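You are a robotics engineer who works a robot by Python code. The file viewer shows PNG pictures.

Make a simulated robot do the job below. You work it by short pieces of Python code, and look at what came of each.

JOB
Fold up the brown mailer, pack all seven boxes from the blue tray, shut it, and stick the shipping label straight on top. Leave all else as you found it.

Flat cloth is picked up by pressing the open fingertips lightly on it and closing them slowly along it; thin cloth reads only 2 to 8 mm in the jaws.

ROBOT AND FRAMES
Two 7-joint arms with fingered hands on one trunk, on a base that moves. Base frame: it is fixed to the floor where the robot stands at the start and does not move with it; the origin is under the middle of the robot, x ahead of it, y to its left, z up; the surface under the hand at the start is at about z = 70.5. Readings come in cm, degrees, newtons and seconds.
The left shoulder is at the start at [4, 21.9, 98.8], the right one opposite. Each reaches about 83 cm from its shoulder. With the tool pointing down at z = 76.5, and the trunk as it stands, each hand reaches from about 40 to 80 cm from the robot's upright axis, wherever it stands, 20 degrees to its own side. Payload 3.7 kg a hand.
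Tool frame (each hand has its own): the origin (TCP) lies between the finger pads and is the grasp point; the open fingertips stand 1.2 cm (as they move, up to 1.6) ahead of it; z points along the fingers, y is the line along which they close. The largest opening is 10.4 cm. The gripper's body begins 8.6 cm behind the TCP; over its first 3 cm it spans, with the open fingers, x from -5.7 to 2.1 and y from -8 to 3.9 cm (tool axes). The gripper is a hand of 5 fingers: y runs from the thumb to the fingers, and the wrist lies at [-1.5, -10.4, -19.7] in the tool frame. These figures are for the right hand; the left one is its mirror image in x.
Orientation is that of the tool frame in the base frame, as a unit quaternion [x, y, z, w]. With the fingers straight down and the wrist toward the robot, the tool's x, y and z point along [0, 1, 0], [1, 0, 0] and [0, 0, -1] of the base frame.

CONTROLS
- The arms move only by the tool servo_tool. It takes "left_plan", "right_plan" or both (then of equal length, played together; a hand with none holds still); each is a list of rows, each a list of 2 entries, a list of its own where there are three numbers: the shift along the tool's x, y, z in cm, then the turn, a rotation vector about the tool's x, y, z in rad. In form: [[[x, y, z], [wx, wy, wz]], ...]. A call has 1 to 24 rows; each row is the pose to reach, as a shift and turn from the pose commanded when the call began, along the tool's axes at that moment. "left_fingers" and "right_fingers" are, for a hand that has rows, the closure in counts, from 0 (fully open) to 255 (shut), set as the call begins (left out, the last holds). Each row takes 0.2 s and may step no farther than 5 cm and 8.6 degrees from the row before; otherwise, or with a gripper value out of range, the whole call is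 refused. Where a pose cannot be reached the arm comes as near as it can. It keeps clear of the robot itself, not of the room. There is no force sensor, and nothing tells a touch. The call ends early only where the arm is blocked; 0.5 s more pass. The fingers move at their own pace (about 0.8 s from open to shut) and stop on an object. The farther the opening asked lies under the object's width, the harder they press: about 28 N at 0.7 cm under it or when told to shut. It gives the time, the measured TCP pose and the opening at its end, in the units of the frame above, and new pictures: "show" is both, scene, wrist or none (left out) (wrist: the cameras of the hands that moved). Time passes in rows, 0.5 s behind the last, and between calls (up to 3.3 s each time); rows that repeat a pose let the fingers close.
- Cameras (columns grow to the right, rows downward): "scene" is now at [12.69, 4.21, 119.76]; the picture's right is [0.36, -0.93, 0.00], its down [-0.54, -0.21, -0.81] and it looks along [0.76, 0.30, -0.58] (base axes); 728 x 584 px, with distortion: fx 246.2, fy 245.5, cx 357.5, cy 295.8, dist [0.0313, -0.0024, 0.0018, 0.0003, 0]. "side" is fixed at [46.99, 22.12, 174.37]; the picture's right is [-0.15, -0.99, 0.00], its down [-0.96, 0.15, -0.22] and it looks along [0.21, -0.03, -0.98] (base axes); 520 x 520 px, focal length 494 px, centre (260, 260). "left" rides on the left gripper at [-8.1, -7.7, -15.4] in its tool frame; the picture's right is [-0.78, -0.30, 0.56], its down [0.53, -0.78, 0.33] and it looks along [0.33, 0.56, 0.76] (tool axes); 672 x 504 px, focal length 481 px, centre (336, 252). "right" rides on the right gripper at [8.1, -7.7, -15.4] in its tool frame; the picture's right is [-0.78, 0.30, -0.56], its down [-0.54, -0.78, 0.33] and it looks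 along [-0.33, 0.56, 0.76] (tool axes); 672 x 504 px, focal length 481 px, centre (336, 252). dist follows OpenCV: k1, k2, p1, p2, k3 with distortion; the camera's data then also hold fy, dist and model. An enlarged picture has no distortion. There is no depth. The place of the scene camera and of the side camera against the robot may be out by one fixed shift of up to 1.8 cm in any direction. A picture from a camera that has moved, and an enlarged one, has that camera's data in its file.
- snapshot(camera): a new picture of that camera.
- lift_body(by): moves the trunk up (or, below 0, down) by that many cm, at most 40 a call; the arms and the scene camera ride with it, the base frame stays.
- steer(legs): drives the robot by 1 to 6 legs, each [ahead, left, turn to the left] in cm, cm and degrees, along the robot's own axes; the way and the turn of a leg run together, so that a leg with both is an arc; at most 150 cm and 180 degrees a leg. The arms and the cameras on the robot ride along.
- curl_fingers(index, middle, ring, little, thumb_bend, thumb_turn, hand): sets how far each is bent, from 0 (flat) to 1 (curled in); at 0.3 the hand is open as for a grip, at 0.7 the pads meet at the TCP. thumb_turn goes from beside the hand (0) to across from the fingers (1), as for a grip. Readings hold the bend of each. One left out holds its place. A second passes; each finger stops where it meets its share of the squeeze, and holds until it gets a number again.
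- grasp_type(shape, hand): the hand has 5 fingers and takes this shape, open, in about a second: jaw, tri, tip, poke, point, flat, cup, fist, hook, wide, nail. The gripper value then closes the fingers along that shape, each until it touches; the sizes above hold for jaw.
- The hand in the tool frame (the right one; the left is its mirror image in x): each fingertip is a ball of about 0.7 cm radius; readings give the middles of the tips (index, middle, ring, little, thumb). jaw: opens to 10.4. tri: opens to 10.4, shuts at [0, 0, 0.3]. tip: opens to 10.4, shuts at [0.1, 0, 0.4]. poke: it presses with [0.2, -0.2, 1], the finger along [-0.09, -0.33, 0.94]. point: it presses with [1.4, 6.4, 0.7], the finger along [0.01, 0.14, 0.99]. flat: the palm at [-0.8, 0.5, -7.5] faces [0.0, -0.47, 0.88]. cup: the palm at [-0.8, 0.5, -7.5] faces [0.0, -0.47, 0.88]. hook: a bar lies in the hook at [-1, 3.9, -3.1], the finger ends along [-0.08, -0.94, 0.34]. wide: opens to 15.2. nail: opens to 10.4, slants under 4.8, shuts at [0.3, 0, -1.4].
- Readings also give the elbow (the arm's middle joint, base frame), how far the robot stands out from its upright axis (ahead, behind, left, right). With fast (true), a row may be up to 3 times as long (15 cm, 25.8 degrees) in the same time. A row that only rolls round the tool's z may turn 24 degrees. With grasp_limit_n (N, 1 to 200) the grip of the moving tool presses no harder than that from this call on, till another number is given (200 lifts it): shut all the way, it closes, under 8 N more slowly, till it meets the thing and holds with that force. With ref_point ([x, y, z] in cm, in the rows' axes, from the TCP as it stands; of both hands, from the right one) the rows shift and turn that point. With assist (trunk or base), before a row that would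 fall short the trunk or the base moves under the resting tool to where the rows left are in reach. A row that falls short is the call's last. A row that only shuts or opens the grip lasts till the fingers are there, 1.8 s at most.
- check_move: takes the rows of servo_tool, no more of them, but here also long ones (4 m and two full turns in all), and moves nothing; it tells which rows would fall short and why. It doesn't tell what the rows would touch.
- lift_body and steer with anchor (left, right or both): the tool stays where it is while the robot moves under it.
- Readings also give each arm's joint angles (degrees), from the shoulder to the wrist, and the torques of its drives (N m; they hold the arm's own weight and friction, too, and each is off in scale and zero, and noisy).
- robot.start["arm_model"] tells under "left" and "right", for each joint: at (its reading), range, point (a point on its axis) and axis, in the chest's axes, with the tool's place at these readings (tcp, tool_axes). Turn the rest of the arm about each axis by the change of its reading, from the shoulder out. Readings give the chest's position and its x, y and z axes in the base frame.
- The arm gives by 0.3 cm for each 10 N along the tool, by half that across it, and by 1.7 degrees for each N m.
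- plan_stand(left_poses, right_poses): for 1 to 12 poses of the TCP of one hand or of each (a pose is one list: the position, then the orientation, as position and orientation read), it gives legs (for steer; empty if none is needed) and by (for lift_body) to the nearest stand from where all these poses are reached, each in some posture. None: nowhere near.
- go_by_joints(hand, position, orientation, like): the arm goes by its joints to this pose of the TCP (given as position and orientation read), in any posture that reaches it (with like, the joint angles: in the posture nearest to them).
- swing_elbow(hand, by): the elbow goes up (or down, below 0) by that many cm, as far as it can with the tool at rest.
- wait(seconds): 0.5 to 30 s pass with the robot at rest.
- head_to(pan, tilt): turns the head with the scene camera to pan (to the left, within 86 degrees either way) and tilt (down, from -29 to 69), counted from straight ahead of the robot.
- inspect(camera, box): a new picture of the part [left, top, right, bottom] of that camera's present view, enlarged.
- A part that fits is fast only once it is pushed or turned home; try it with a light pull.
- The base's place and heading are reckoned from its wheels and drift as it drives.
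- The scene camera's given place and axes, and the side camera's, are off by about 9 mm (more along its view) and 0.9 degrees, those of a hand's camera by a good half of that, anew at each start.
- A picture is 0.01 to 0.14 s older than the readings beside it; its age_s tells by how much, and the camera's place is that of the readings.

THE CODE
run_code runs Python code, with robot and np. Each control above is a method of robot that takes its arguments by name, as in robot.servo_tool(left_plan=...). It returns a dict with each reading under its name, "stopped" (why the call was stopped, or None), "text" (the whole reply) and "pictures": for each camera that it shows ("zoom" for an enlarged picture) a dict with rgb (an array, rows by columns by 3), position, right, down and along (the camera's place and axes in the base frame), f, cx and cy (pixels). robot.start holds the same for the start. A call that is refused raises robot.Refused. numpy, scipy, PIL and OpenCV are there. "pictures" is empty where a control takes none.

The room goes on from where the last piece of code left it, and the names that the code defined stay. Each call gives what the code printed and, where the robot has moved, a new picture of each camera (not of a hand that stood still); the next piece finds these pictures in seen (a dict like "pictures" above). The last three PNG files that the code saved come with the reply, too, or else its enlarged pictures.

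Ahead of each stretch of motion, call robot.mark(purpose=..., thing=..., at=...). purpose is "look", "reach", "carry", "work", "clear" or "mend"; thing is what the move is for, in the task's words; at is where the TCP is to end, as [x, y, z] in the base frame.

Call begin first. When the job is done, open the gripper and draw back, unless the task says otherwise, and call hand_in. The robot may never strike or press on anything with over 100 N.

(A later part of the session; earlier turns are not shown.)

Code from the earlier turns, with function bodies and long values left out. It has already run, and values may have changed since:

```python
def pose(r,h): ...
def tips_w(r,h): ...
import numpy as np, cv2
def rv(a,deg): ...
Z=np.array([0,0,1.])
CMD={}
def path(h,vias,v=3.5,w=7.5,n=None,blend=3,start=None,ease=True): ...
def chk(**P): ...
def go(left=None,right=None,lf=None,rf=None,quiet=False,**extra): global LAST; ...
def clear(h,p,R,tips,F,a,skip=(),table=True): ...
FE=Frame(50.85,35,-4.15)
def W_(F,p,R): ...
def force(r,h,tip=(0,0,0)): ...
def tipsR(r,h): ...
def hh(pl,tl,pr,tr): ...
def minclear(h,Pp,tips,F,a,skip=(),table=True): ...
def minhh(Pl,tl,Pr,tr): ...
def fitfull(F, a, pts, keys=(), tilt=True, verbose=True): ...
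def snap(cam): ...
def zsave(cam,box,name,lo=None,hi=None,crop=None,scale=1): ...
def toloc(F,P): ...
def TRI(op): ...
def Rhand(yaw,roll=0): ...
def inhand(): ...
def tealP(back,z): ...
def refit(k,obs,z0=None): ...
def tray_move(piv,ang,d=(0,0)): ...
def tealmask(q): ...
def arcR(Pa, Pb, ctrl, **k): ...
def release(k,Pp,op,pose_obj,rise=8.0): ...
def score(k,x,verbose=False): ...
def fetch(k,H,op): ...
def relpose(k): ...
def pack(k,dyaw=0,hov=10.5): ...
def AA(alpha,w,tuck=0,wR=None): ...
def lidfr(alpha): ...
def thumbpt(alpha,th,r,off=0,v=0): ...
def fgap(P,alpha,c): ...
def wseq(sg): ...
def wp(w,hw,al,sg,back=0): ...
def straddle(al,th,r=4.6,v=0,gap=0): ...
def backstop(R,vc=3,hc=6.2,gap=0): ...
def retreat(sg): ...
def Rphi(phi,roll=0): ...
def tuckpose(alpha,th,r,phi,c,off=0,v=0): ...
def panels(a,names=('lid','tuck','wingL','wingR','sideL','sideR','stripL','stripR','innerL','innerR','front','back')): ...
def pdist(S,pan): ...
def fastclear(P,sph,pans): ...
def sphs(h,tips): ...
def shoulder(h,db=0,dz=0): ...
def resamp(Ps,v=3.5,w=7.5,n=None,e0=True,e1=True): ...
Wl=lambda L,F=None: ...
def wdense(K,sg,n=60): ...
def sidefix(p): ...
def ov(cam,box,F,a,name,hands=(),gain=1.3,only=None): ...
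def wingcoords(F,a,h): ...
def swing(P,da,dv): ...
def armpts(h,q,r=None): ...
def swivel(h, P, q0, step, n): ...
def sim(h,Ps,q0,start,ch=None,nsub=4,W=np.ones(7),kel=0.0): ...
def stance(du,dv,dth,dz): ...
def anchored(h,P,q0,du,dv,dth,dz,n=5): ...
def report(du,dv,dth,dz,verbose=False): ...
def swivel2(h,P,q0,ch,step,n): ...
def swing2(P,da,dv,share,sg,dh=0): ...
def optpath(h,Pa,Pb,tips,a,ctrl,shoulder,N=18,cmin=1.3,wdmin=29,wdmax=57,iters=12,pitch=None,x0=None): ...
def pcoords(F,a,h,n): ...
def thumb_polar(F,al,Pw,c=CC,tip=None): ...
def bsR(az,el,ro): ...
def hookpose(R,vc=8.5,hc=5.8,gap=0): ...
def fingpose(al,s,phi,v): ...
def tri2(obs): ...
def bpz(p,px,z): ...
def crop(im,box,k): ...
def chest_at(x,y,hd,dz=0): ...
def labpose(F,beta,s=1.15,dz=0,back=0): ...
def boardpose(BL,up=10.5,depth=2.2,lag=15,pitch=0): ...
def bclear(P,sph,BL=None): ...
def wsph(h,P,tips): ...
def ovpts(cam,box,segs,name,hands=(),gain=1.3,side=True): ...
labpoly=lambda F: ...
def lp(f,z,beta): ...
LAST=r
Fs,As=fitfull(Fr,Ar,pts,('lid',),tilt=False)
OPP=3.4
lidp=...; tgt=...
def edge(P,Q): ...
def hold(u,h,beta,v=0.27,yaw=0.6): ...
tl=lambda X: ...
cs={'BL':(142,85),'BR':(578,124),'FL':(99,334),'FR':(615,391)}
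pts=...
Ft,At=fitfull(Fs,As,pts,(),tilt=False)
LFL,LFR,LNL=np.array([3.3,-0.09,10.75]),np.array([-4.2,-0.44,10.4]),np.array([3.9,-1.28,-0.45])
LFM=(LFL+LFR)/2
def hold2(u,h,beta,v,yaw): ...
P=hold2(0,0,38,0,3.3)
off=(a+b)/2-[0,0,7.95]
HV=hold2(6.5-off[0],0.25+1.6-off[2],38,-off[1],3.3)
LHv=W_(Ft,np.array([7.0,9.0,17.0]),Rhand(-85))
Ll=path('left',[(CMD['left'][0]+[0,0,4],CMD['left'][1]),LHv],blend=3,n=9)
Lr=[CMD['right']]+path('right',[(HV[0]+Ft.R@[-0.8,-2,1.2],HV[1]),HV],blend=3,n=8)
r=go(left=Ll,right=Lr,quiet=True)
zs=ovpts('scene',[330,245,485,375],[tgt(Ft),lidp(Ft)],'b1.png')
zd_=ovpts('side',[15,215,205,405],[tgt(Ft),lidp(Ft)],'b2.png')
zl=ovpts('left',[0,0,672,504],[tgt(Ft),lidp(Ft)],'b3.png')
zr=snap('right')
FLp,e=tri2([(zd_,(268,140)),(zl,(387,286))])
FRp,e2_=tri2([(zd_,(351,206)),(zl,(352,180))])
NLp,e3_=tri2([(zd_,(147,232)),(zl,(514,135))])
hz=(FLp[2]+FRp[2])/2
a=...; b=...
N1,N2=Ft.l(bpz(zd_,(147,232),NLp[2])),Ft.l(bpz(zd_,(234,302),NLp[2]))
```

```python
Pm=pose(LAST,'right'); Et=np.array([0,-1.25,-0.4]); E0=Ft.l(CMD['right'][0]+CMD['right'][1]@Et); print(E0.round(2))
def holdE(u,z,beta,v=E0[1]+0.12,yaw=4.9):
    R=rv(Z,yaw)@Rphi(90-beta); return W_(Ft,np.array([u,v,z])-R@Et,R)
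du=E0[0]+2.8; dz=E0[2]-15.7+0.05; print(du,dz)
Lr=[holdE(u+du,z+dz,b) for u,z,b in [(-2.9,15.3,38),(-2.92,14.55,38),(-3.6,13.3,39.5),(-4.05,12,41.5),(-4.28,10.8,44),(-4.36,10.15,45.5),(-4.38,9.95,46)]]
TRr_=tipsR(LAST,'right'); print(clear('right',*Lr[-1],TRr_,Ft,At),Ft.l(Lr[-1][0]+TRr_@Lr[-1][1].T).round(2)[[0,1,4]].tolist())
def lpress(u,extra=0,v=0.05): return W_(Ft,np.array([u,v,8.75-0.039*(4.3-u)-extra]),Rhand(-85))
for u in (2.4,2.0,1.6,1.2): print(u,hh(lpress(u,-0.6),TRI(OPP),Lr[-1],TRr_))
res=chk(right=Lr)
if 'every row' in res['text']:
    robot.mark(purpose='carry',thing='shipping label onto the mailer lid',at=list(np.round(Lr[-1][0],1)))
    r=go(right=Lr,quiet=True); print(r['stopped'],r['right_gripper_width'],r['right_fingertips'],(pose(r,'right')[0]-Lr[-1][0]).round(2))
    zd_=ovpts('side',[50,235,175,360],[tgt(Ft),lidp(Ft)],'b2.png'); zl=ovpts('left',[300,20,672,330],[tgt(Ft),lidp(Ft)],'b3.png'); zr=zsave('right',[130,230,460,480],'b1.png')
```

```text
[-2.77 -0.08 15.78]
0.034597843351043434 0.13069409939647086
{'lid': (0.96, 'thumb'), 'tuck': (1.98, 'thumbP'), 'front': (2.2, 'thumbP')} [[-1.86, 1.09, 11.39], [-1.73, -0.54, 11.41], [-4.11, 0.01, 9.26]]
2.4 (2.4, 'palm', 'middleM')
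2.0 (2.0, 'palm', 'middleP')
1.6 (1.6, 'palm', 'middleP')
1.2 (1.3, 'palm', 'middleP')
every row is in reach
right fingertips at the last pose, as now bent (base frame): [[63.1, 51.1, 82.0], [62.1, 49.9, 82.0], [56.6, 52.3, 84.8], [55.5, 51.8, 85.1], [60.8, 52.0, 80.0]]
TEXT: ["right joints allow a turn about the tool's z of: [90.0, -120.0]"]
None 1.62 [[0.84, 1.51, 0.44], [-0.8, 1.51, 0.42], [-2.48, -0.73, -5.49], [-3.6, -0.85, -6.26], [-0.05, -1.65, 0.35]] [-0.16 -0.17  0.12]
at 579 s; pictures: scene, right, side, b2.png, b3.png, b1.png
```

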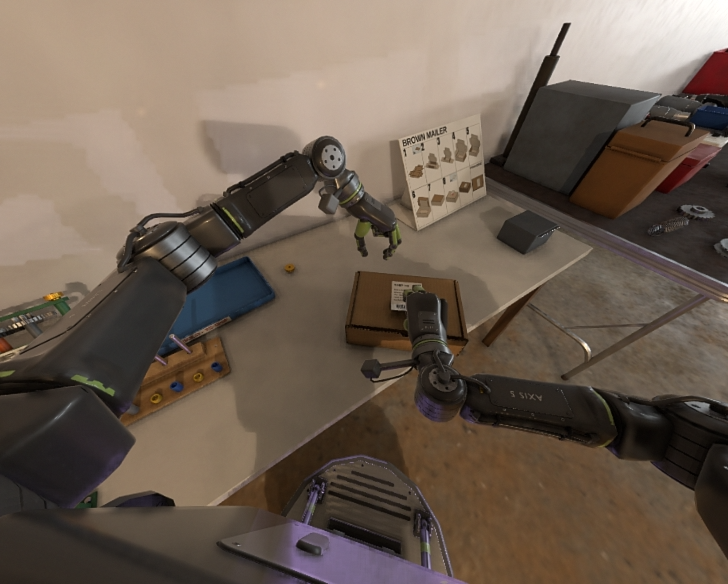

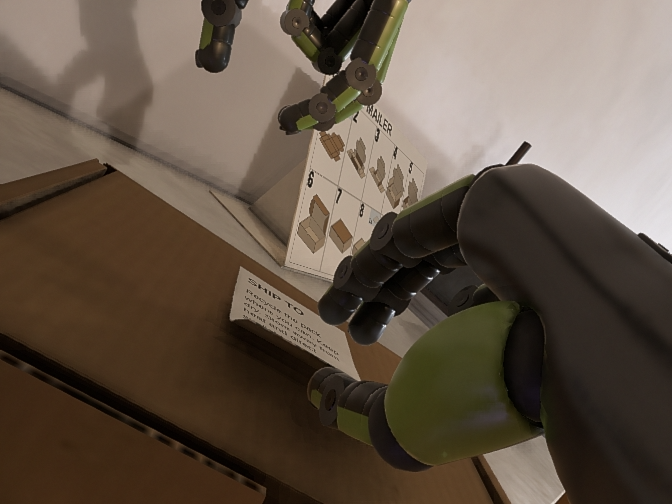

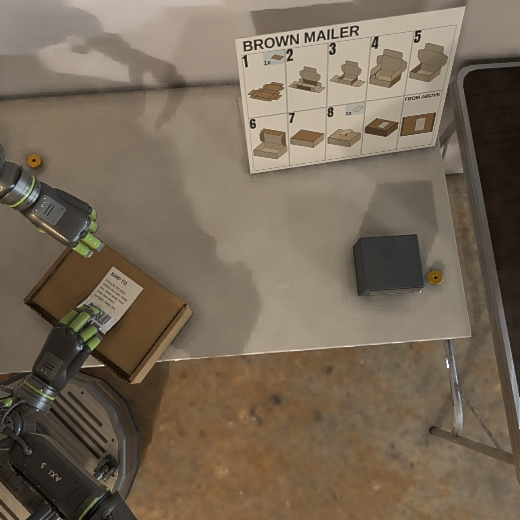

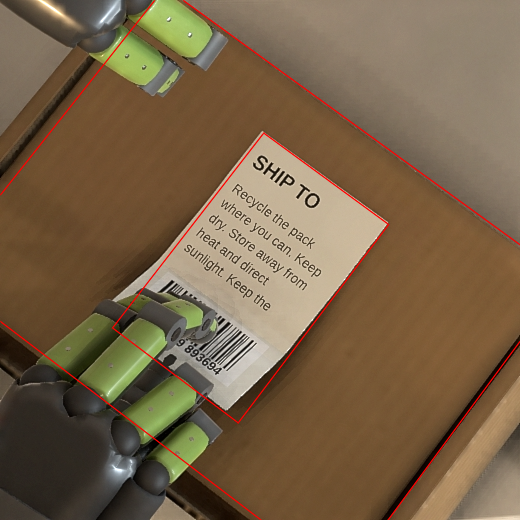

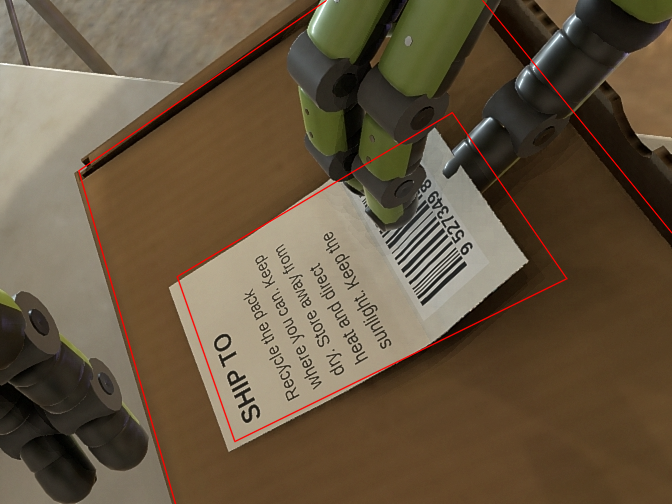

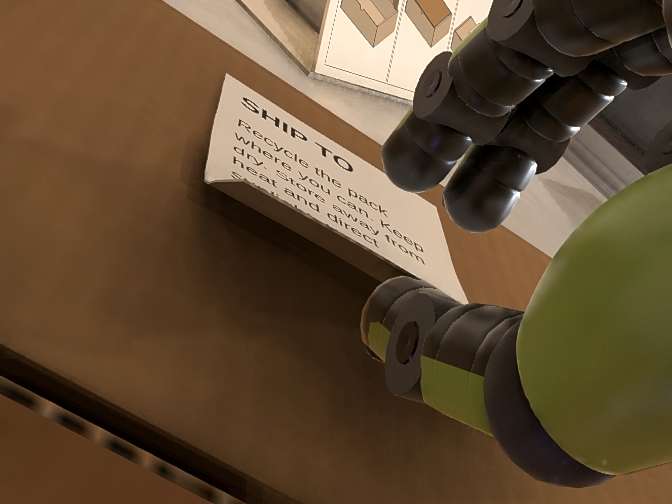

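```python
P1_=lpress(4.7,0.15); P2_=lpress(2.1,0.7); up=lambda P,d:(P[0]+[0,0,d],P[1])
Ll=path('left',[(P1_[0]+Ft.R@[0,1.0,4.5],P1_[1]),up(P1_,1.0)],blend=2.5,v=3.0)+[P1_,P1_,up(P1_,1.5),(up(P2_,2.1)[0]+Ft.R@[0.5,0,0],P2_[1]),up(P2_,1.3),up(P2_,0.4),P2_]
print(len(Ll),minhh(Ll,TRI(OPP),[CMD['right']],TRr_))
res=chk(left=Ll)
if 'every row' in res['text']:
    robot.mark(purpose='work',thing='press the shipping label onto the lid',at=list(np.round(P2_[0],1)))
    r=go(left=Ll,quiet=True); print(r['stopped'],r['left_fingertips'],(pose(r,'left')[0]-P2_[0]).round(2),force(r,'left')[0].round(1),Ft.l(tips_w(r,'left')).round(2)[[0,1,4]].tolist(),force(r,'right')[0].round(1))
    zr=zsave('right',[130,180,460,430],'b1.png'); zl=ovpts('left',[250,180,672,504],[tgt(Ft),lidp(Ft)],'b3.png')
```

```text
13 (1.6, 'palm', 'middleM', 12)
every row is in reach
left fingertips at the last pose, as now bent (base frame): [[63.1, 46.4, 77.9], [64.5, 45.2, 77.9], [67.7, 46.6, 83.8], [68.6, 46.0, 84.5], [66.9, 49.6, 78.0]]
TEXT: ["left joints allow a turn about the tool's z of: [50.0, -180.0]"]
None [[-0.86, 2.31, 0.44], [0.91, 2.25, 0.29], [2.53, -0.67, -5.5], [3.57, -0.84, -6.17], [0.0, -2.5, 0.31]] [-0.15 -0.29  1.16] [ 1.7  2.8 21.2] [[1.55, -2.64, 8.67], [3.31, -2.42, 8.84], [1.98, 2.22, 8.81]] [-2.5  1.5  1.4]
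at 582 s; pictures: scene, left, side, b1.png, b3.png
```

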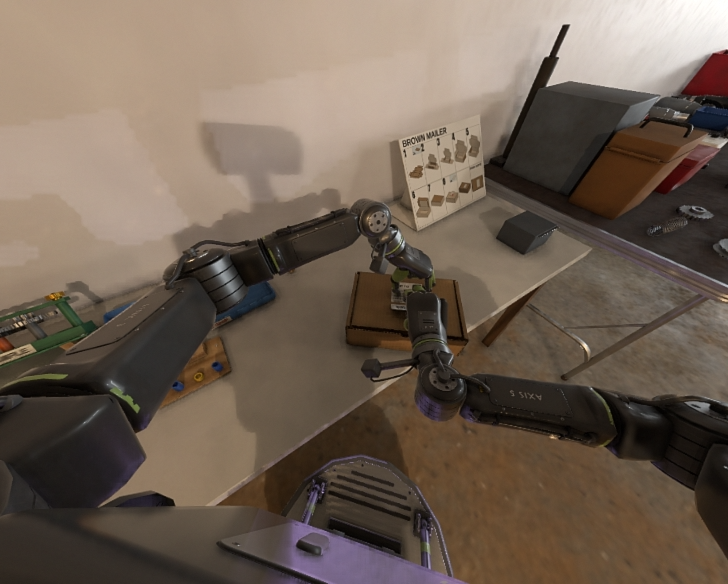

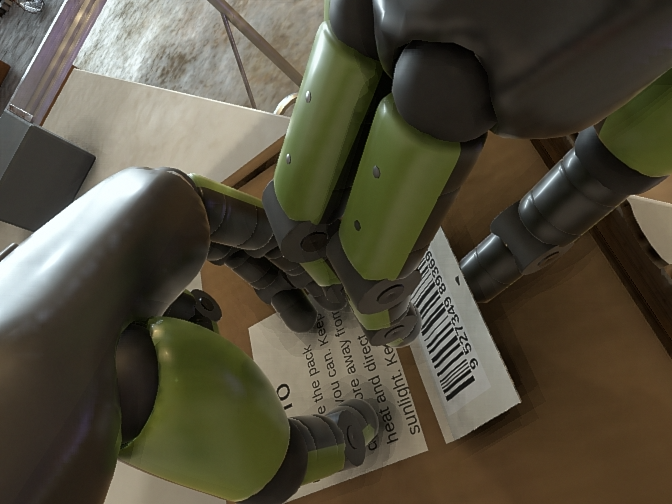

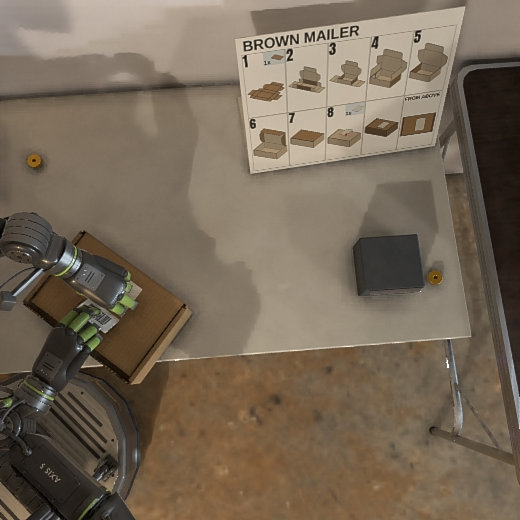

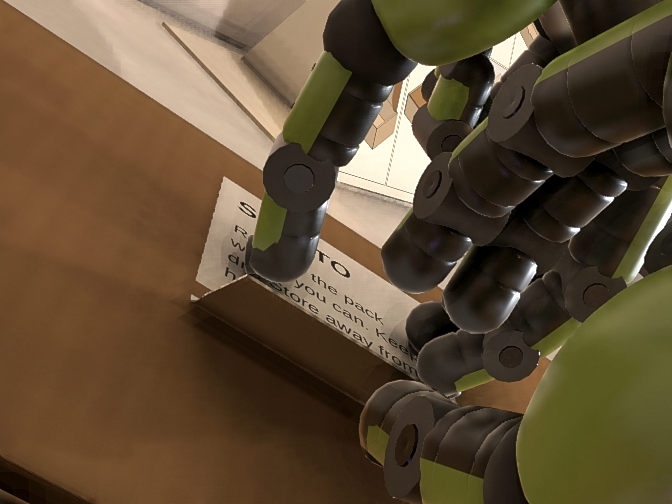

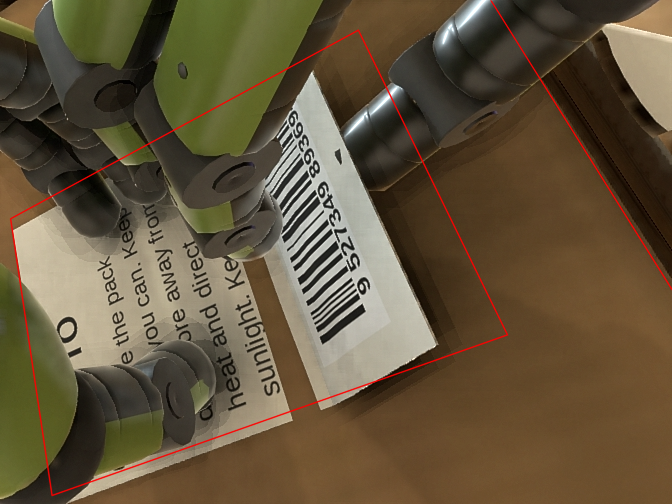

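```python
z1=zsave('left',[370,370,500,468],'b1.png',lo=5,hi=170); z2=zsave('right',[200,270,320,360],'b2.png',lo=5,hi=150); z3=zsave('scene',[380,275,440,323],'b3.png')
```

```text
at 582 s; pictures: b1.png, b2.png, b3.png
```

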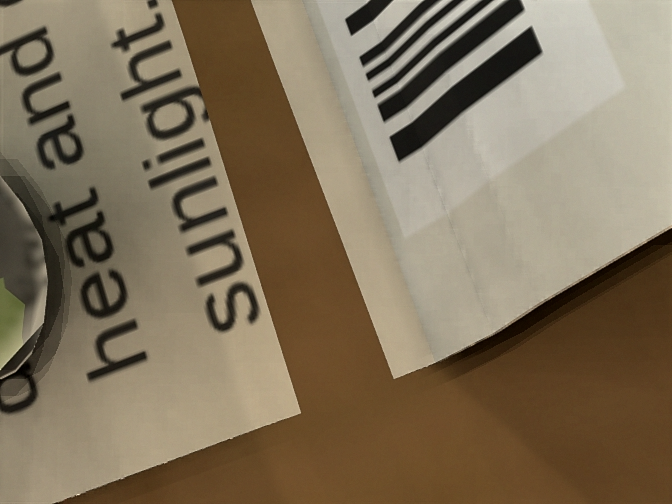

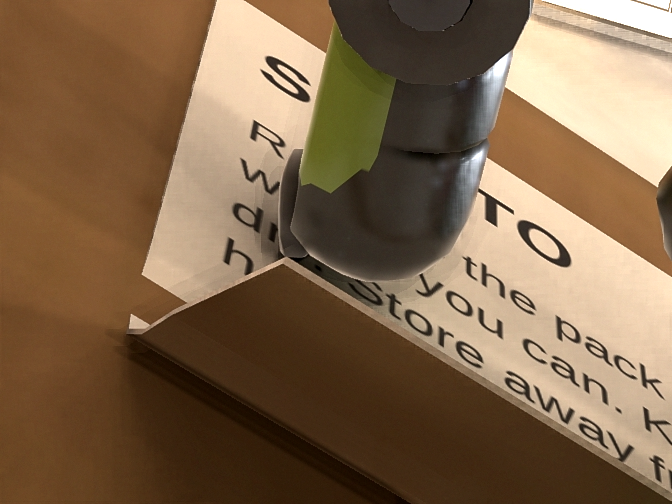

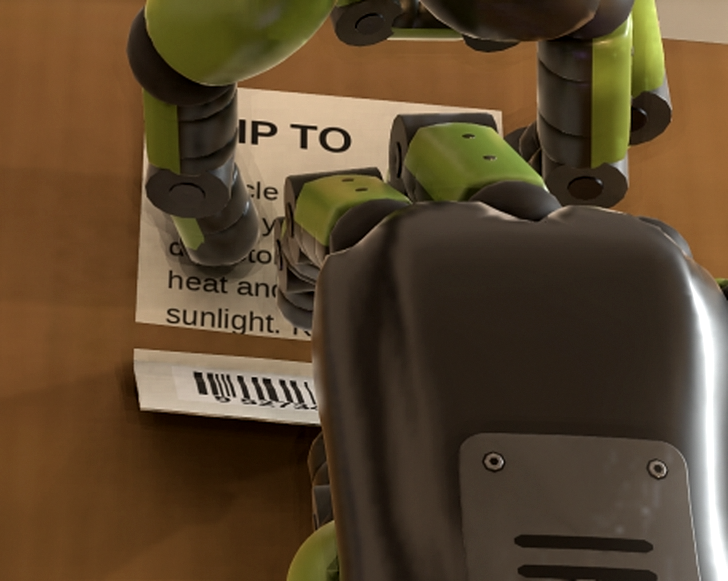

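```python
Lr=[holdE(-4.38+du-d,9.95+dz+0.08*d,46+2.5*d) for d in (0.35,0.85,1.4,1.95,2.4)]
print(minclear('right',Lr,TRr_,Ft,At),minhh([pose(LAST,'left')],TRI(OPP),Lr,TRr_))
robot.mark(purpose='clear',thing='shipping label (draw the thumb off it)',at=list(np.round(Lr[-1][0],1)))
r=go(right=Lr,quiet=True); print(r['stopped'],r['right_fingertips'],(pose(r,'right')[0]-Lr[-1][0]).round(2),force(r,'right')[0].round(1),force(r,'left')[0].round(1),Ft.l(tips_w(r,'left')).round(2)[[0,1,4]].tolist())
zr=zsave('right',[130,180,460,430],'b1.png'); zl=ovpts('left',[250,180,672,504],[tgt(Ft),lidp(Ft)],'b3.png'); zs=ovpts('scene',[330,245,485,375],[tgt(Ft),lidp(Ft)],'b2.png')
```

```text
{'lid': (0.99, 'thumb', 0), 'front': (1.51, 'thumb', 4), 'tuck': (1.56, 'thumb', 4)} (2.4, 'palm', 'middleM', 0)
TEXT: ["right joints allow a turn about the tool's z of: [80.0, -110.0]"]
None [[0.84, 1.51, 0.44], [-0.8, 1.51, 0.42], [-2.48, -0.73, -5.49], [-3.6, -0.85, -6.26], [-0.01, -1.56, 0.27]] [ 0.03 -0.31  0.19] [-6.4  3.8  3.6] [ 2.5  5.3 21.5] [[1.48, -2.54, 8.65], [3.35, -2.39, 8.85], [1.95, 2.4, 8.79]]
at 584 s; pictures: scene, right, side, b1.png, b3.png, b2.png
```

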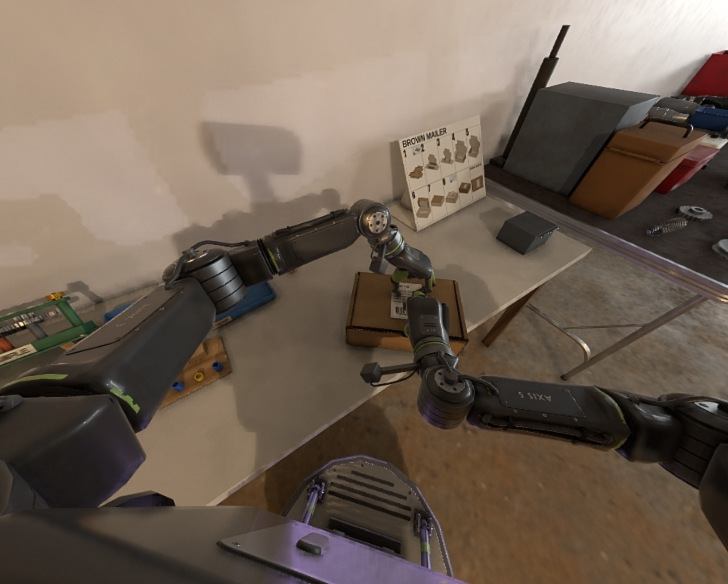

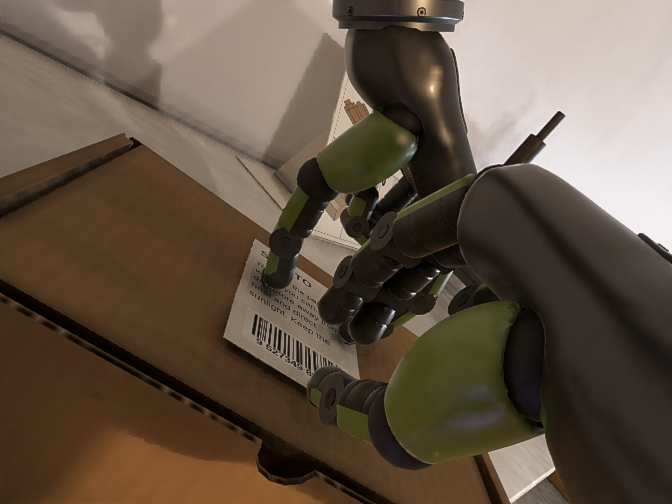

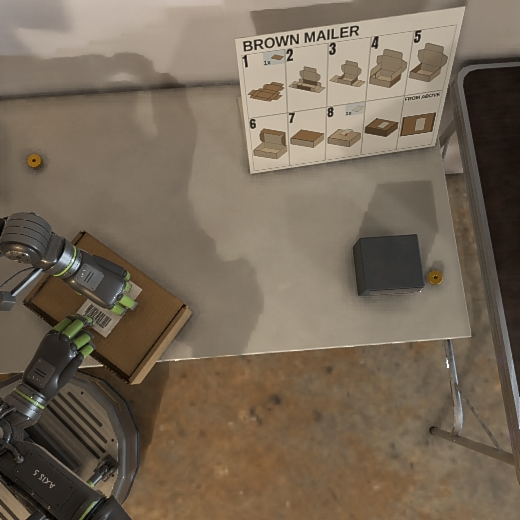

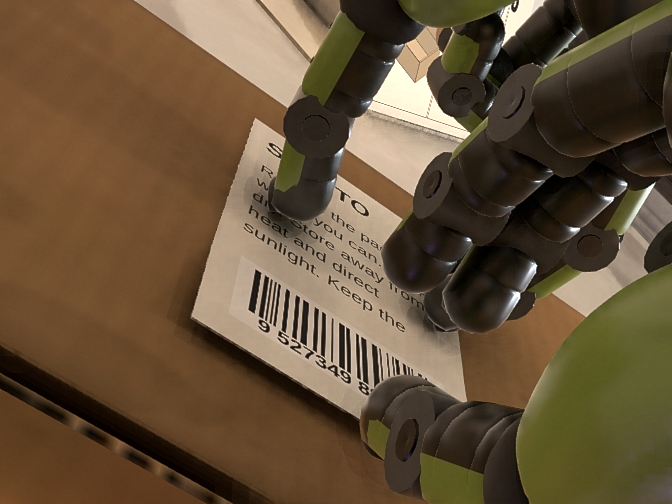

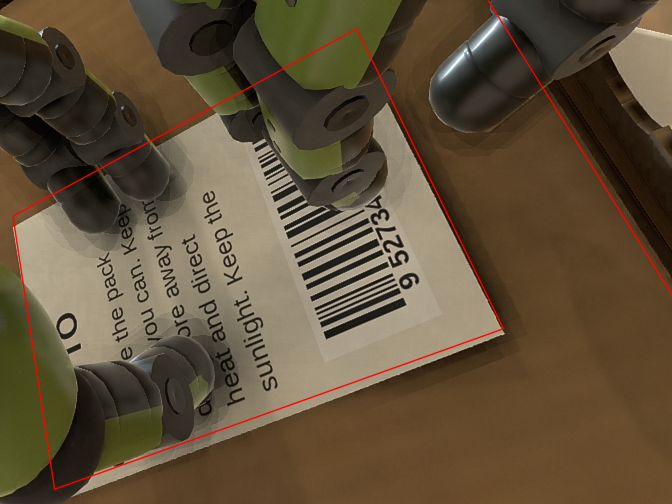

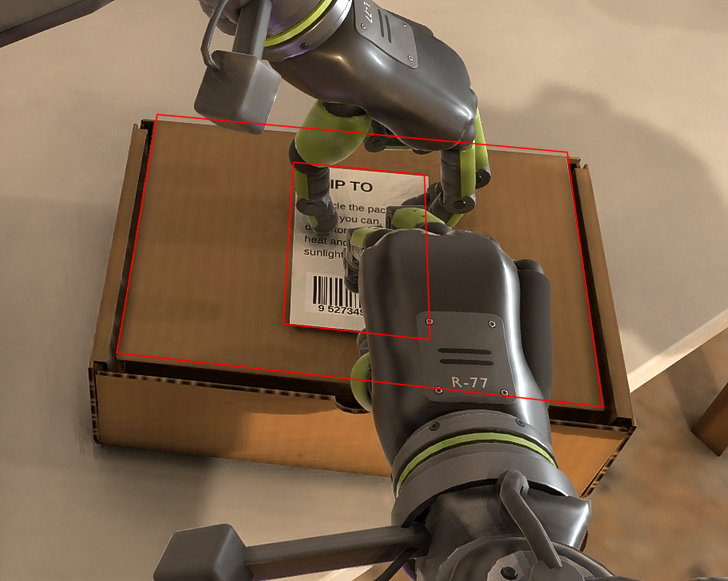

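```python
import inspect as _i
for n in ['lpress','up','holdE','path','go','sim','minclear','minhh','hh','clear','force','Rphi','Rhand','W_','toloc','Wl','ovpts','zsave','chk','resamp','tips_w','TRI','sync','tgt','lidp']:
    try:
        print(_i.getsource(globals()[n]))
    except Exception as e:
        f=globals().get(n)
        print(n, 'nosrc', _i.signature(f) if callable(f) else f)
print(CMD)
s=robot.snapshot(camera='side'); 
from PIL import Image
Image.fromarray(s['pictures']['side']['rgb']).resize((1040,1040)).save('a.png')
s2=robot.snapshot(camera='scene'); 
Image.fromarray(s2['pictures']['scene']['rgb']).save('b.png')
```

```text
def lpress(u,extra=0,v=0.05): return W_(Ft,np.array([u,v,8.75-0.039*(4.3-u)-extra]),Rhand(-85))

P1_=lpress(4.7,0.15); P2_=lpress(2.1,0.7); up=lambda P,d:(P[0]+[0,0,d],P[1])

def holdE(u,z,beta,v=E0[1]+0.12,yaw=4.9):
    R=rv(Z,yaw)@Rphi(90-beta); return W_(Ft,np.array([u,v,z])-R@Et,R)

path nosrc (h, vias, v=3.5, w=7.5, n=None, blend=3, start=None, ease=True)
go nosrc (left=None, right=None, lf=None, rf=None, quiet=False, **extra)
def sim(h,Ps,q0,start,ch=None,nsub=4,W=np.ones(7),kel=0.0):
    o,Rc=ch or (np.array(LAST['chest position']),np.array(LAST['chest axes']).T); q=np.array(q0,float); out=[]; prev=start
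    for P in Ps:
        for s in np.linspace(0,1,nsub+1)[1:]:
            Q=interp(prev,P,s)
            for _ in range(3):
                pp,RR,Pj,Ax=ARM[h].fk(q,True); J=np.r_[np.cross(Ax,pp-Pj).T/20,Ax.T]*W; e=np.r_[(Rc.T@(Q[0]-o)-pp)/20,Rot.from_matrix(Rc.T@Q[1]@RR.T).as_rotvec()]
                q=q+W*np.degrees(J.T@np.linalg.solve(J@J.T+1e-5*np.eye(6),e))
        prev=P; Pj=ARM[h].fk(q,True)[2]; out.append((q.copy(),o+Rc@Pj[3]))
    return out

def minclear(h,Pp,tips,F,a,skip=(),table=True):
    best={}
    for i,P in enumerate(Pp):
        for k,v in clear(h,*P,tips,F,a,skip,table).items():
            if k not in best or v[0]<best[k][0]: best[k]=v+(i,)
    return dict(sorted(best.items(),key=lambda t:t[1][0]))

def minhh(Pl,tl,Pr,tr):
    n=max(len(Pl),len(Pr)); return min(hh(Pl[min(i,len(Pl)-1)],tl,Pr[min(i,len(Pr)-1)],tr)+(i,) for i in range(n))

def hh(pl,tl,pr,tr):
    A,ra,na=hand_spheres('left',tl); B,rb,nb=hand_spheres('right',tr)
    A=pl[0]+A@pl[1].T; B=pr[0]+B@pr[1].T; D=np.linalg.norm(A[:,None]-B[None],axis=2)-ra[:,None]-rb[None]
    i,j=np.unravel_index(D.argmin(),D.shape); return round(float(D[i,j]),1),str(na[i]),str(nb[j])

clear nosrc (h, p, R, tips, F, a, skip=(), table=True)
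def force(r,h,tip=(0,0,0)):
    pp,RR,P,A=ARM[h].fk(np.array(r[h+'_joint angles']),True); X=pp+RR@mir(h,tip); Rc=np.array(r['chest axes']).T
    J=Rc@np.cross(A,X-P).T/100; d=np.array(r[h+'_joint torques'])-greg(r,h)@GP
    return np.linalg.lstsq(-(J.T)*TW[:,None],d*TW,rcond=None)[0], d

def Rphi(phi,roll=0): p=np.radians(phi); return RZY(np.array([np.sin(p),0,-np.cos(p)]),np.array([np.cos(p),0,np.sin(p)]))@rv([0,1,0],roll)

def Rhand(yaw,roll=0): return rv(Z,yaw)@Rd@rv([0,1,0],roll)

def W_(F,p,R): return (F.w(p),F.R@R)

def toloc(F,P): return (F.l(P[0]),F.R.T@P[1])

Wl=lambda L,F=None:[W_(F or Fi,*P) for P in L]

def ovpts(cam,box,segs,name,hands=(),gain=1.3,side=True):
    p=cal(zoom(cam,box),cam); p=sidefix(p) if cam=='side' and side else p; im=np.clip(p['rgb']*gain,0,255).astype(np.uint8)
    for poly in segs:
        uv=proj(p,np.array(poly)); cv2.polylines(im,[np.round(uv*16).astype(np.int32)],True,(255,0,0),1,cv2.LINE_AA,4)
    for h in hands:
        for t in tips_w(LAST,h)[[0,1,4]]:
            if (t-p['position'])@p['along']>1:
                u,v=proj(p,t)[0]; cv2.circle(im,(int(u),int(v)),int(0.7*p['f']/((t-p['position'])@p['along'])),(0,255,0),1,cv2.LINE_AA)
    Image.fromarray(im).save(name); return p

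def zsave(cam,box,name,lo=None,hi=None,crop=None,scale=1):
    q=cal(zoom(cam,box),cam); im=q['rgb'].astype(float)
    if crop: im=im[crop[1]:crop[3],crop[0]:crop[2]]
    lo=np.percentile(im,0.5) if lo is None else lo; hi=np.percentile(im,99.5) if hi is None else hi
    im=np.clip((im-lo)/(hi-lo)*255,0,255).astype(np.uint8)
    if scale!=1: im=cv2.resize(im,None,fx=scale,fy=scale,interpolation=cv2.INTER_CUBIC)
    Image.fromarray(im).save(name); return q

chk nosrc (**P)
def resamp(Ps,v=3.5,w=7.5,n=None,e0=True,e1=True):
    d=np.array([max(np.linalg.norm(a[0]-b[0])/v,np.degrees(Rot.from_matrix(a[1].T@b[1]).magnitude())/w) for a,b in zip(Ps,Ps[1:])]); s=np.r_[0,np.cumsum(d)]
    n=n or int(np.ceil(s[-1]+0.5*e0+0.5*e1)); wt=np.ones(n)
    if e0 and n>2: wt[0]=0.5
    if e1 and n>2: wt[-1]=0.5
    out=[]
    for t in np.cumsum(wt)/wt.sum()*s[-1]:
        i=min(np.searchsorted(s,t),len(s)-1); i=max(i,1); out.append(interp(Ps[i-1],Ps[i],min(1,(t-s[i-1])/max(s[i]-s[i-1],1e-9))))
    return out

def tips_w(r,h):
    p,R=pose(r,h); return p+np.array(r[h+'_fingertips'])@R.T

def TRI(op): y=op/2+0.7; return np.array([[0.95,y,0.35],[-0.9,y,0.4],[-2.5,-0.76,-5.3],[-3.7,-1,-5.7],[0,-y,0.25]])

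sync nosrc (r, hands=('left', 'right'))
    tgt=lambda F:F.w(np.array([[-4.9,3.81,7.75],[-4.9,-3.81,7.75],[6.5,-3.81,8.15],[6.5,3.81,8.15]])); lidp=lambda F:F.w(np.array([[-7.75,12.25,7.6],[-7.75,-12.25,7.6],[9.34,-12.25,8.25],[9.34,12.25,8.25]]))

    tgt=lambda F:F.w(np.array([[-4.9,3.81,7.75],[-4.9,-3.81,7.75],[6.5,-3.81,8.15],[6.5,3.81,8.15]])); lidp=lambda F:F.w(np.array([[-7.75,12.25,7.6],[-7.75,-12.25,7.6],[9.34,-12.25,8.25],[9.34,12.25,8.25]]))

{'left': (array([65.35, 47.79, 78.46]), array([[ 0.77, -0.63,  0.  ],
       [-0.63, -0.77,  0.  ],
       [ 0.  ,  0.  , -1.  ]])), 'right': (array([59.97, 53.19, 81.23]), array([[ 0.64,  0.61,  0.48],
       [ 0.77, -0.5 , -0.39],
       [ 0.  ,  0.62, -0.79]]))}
at 584 s; pictures: a.png, b.png
```

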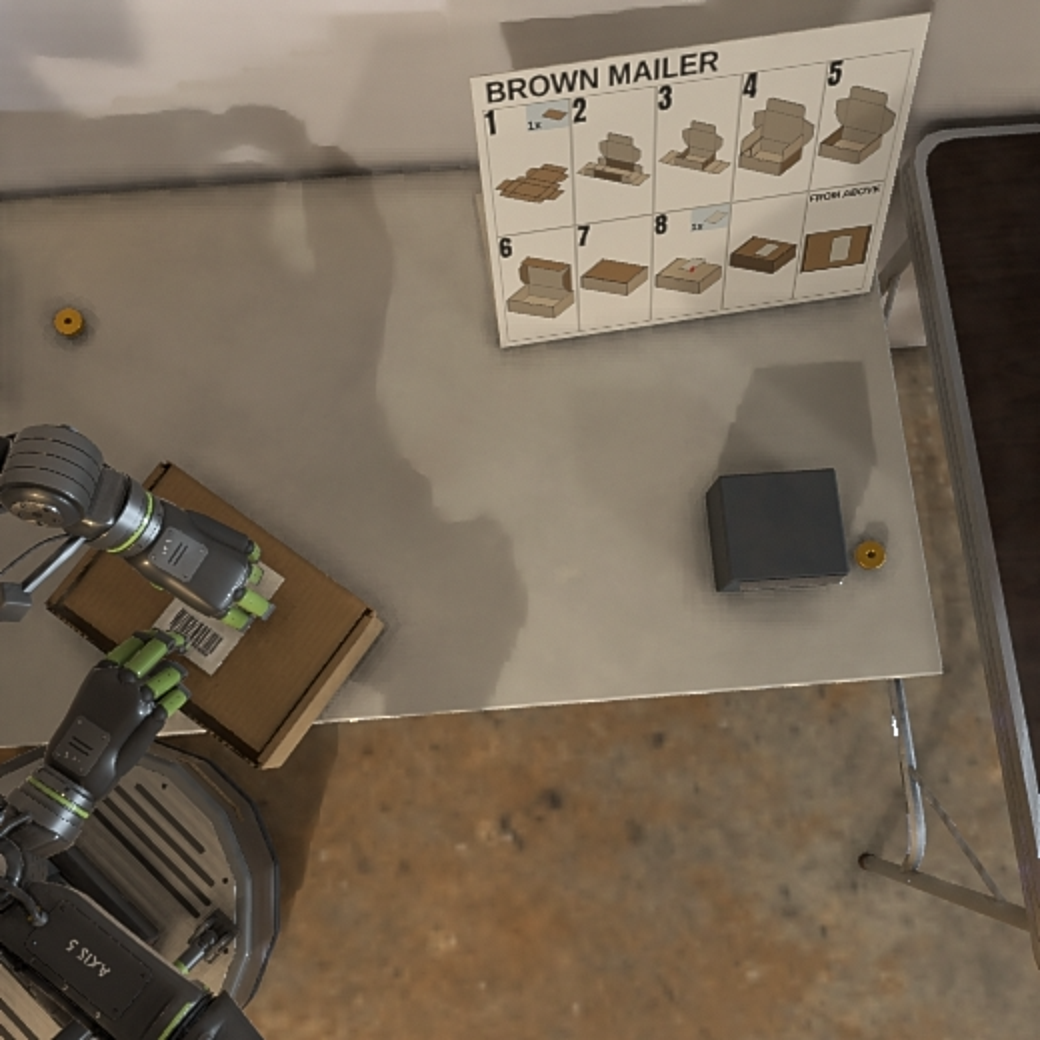

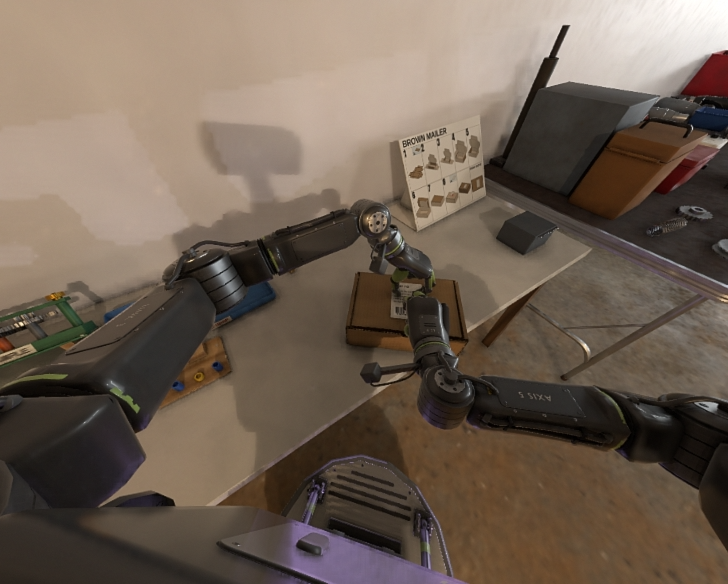

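```python
print([np.round(Ft.l(t),2) for t in tips_w(LAST,'right')]); print([np.round(Ft.l(t),2) for t in tips_w(LAST,'left')])
pR,RR_=toloc(Ft,CMD['right']); print(pR,RR_)
def rpush(u,v,z,beta,yaw=4.9):
    R=rv(Z,yaw)@Rphi(90-beta); tip=np.array([0,1.5,0.4])
    return W_(Ft,np.array([u,v,z])-R@tip,R)
q0=LAST['right_joint angles']
for beta,v,yaw in [(52,-5,4.9),(45,-5,4.9),(45,-5,15),(40,-5,15),(52,-5,20),(60,-5,20)]:
    A0=(CMD['right'][0]+Ft.R@np.array([-4,0,0.6]),CMD['right'][1])
    A1=rpush(-12.5,v*0.6,9.5,beta,yaw); A2=rpush(-12.5,v,5.3,beta,yaw); A3=rpush(-2.8,v,5.3,beta,yaw)
    out=sim('right',[A0,A1,A2,A3],q0,CMD['right'])
    print(beta,v,yaw)
    for q,e in out: print('  ',np.round(q),np.round(e))
```

```text
[array([-3.9 ,  0.91, 11.49]), array([-3.77, -0.73, 11.52]), array([-9.  , -2.85, 14.82]), array([-9.47, -4.01, 15.36]), array([-6.34, -0.17,  9.75])]
[array([ 1.48, -2.54,  8.65]), array([ 3.35, -2.39,  8.85]), array([ 4.62,  0.8 , 14.64]), array([ 5.63,  1.06, 15.32]), array([1.95, 2.4 , 8.79])]
[-5.52  0.14 10.73] [[-0.09  0.79  0.61]
 [ 1.    0.07  0.05]
 [ 0.    0.62 -0.79]]
52 -5 4.9
   [ 53.  28. -97. 129. -25. -92.  88.] [21. 46. 91.]
   [  49.   35. -103.  135.  -35.  -93.   91.] [17. 46. 90.]
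   [  46.   39. -107.  129.  -40.  -87.   98.] [14. 46. 90.]
   [  54.   36. -101.  116.  -29.  -74.  100.] [17. 44. 92.]
45 -5 4.9
   [ 53.  28. -97. 129. -25. -92.  88.] [21. 46. 91.]
   [  47.   35. -107.  131.  -46.  -93.   94.] [16. 46. 89.]
   [  45.   38. -110.  125.  -51.  -88.  102.] [14. 46. 89.]
   [  52.   35. -104.  113.  -40.  -76.  106.] [17. 45. 92.]
45 -5 15
   [ 53.  28. -97. 129. -25. -92.  88.] [21. 46. 91.]
   [  50.   43. -109.  133.  -47.  -78.   98.] [13. 45. 92.]
   [  47.   45. -111.  126.  -54.  -74.  106.] [11. 45. 92.]
   [  55.   41. -106.  113.  -44.  -62.  110.] [15. 44. 94.]
40 -5 15
   [ 53.  28. -97. 129. -25. -92.  88.] [21. 46. 91.]
   [  49.   43. -110.  130.  -55.  -78.  102.] [13. 45. 92.]
   [  46.   44. -113.  123.  -61.  -76.  110.] [11. 46. 91.]
   [  54.   40. -107.  110.  -52.  -65.  115.] [15. 44. 93.]
52 -5 20
   [ 53.  28. -97. 129. -25. -92.  88.] [21. 46. 91.]
   [  54.   47. -106.  136.  -35.  -69.   94.] [11. 44. 94.]
   [  50.   50. -108.  130.  -44.  -64.  101.] [10. 44. 94.]
   [  58.   44. -103.  115.  -34.  -52.  104.] [14. 43. 95.]
60 -5 20
   [ 53.  28. -97. 129. -25. -92.  88.] [21. 46. 91.]
   [  57.   46. -102.  138.  -19.  -70.   87.] [12. 43. 95.]
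   [  53.   50. -104.  133.  -28.  -63.   92.] [10. 44. 95.]
   [  61.   44. -100.  117.  -17.  -51.   92.] [14. 42. 96.]
at 584 s; pictures: none, as the robot has not moved
```

```python
bt,vv,yw=48,-5,9
A0=(CMD['right'][0]+Ft.R@np.array([-4,0,0.5]),CMD['right'][1])
A1=rpush(-12.6,-3,10.3,bt,yw); A2=rpush(-12.6,vv,5.3,bt,yw)
Pr=path('right',[A0,A1,A2],n=8,blend=2)
P3_=lpress(-0.6,0.3)
Pl=[up(P2_,0.9),up(P2_,2.0),up(lpress(1.2),1.7),up(lpress(-0.2),1.6),up(lpress(-0.6),1.0),up(lpress(-0.6),0.4),up(lpress(-0.6),0.0),P3_]
for P in Pr: print(np.round(Ft.l(P[0]),1))
print(minhh(Pl,TRI(OPP),Pr,TRI(1.6)))
print(minclear('right',Pr,TRI(1.6),Ft,At))
print(chk(left=Pl,right=Pr))
for q,e in sim('right',Pr,q0,CMD['right']): print(np.round(q),np.round(e))
for q,e in sim('left',Pl+[lpress(-3.3)],LAST['left_joint angles'],CMD['left'])[-2:]: print(np.round(q),np.round(e))
```

```text
[-6.6  0.1 10.9]
[-8.4  0.1 11. ]
[-10.5  -0.6  10.8]
[-12.2  -1.9  10.2]
[-13.6  -3.1   9.2]
[-14.   -4.1   7.3]
[-14.   -4.8   5.6]
[-14.   -5.2   4.6]
(4.6, 'palm', 'middleM', 0)
{'front': (1.29, 'thumb', 1), 'lid': (1.57, 'thumb', 0), 'tuck': (1.58, 'thumb', 0)}
every row is in reach
left fingertips at the last pose, as now bent (base frame): [[61.2, 48.3, 78.2], [62.6, 47.1, 78.3], [65.7, 48.5, 84.1], [66.7, 47.9, 84.8], [65.0, 51.5, 78.3]]
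right fingertips at the last pose, as now bent (base frame): [[51.7, 55.0, 75.9], [50.8, 53.7, 75.9], [45.2, 55.6, 78.9], [44.1, 55.0, 79.2], [49.3, 55.7, 73.9]]
{'stopped': None, 'text': 'every row is in reach\nleft fingertips at the last pose, as now bent (base frame): [[61.2, 48.3, 78.2], [62.6, 47.1, 78.3], [65.7, 48.5, 84.1], [66.7, 47.9, 84.8], [65.0, 51.5, 78.3]]\nright fingertips at the last pose, as now bent (base frame): [[51.7, 55.0, 75.9], [50.8, 53.7, 75.9], [45.2, 55.6, 78.9], [44.1, 55.0, 79.2], [49.3, 55.7, 73.9]]', 'every row is in reach': '', 'left fingertips at the last pose, as now bent (base frame)': [[61.2, 48.3, 78.2], [62.6, 47.1, 78.3], [65.7, 48.5, 84.1], [66.7, 47.9, 84.8], [65.0, 51.5, 78.3]], 'right fingertips at the last pose, as now bent (base frame)': [[51.7, 55.0, 75.9], [50.8, 53.7, 75.9], [45.2, 55.6, 78.9], [44.1, 55.0, 79.2], [49.3, 55.7, 73.9]], 'pictures': {}}
[ 55.  28. -95. 124. -23. -87.  89.] [22. 45. 92.]
[ 54.  28. -97. 128. -25. -90.  89.] [21. 45. 91.]
[ 52.  30. -99. 131. -29. -91.  89.] [20. 45. 91.]
[  51.   34. -102.  133.  -34.  -90.   91.] [17. 45. 91.]
[  49.   38. -105.  134.  -40.  -87.   93.] [15. 45. 91.]
[  48.   40. -108.  132.  -44.  -85.   97.] [14. 45. 91.]
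[  47.   41. -109.  129.  -46.  -83.   99.] [13. 46. 91.]
[  46.   42. -109.  128.  -47.  -82.  101.] [13. 46. 91.]
[ 66.  24. -71.  82.  84. -62. -29.] [76. 86. 97.]
[ 65.  26. -72.  90.  82. -61. -23.] [77. 87. 97.]
at 584 s; pictures: scene, side
```

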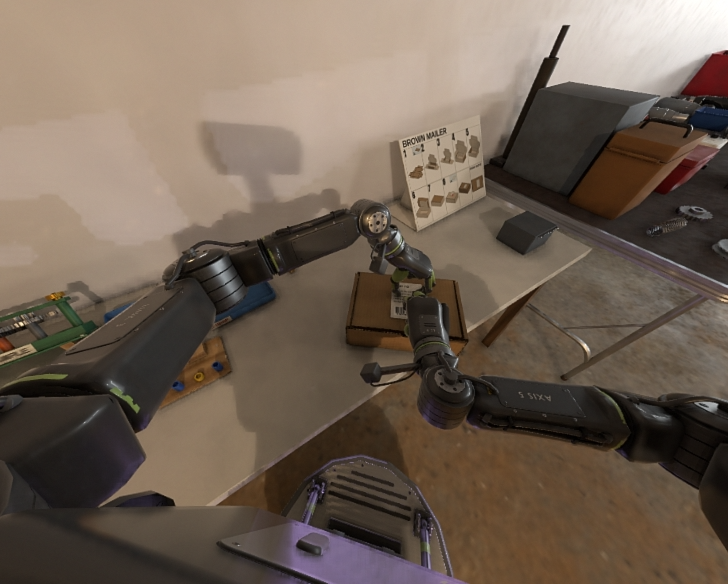

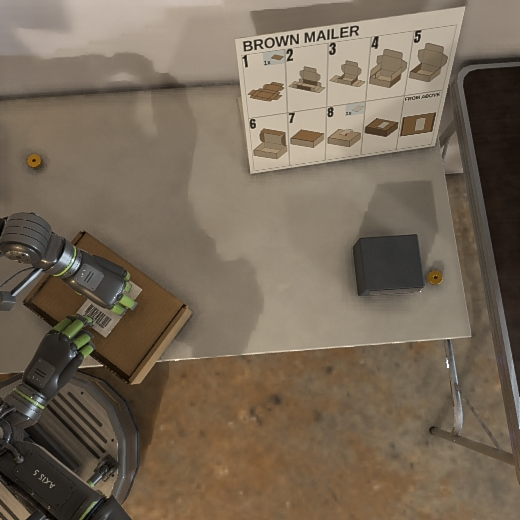

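```python
robot.mark(purpose='work',thing='shipping label',at=[round(float(x),1) for x in P3_[0]])
r=go(left=Pl,right=Pr)
print(np.round(force(LAST,'left')[0],1), np.round(force(LAST,'right')[0],1))
print([np.round(Ft.l(t),2) for t in tips_w(LAST,'left')[[0,1,4]]])
ovpts('side',[10,220,210,420],[tgt(Ft),lidp(Ft)],'a.png')
zsave('scene',[335,245,480,360],'b.png')
```

```text
TEXT: ["left joints allow a turn about the tool's z of: [80.0, -200.0]", "right joints allow a turn about the tool's z of: [120.0, -110.0]"]
left p [63.28 49.5  79.7 ] err [-0.14 -0.18  0.94] rot [-0.4 -0.1  0.1] w 3.17 
   q [66.6, 24.1, -70.9, 83.3, 83.9, -62.2, -27.8] tau [13.15, 0.35, 0.48, 0.09, -0.47, -0.67, -0.06] 
   tips [[-0.94, 2.38, 0.46], [0.86, 2.34, 0.39], [2.53, -0.67, -5.5], [3.57, -0.84, -6.17], [-0.03, -2.49, 0.33]] [0.57, 0.57, 0.95, 0.96, 0.58, 1.0]
right p [50.24 55.1  75.27] err [ 0.05 -0.17  0.18] rot [ 0.2 -0.  -0.1] w 1.56 
   q [46.5, 41.6, -109.4, 128.8, -47.1, -82.9, 100.6] tau [5.85, -0.35, 5.01, 2.52, -1.03, -0.29, 0.04] 
   tips [[0.84, 1.51, 0.44], [-0.8, 1.51, 0.42], [-2.48, -0.73, -5.49], [-3.6, -0.85, -6.26], [-0.01, -1.56, 0.27]] [0.64, 0.64, 0.95, 0.96, 0.64, 1.0]
t 586.8 stopped None chest [31.04, 88.64, 108.11]
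[ 0.3  0.5 15.8] [-4.7  2.9  3.1]
[array([-1.29, -2.64,  8.74]), array([ 0.49, -2.43,  8.83]), array([-0.82,  2.3 ,  8.86])]
at 587 s; pictures: scene, right, left, side, a.png, b.png
```

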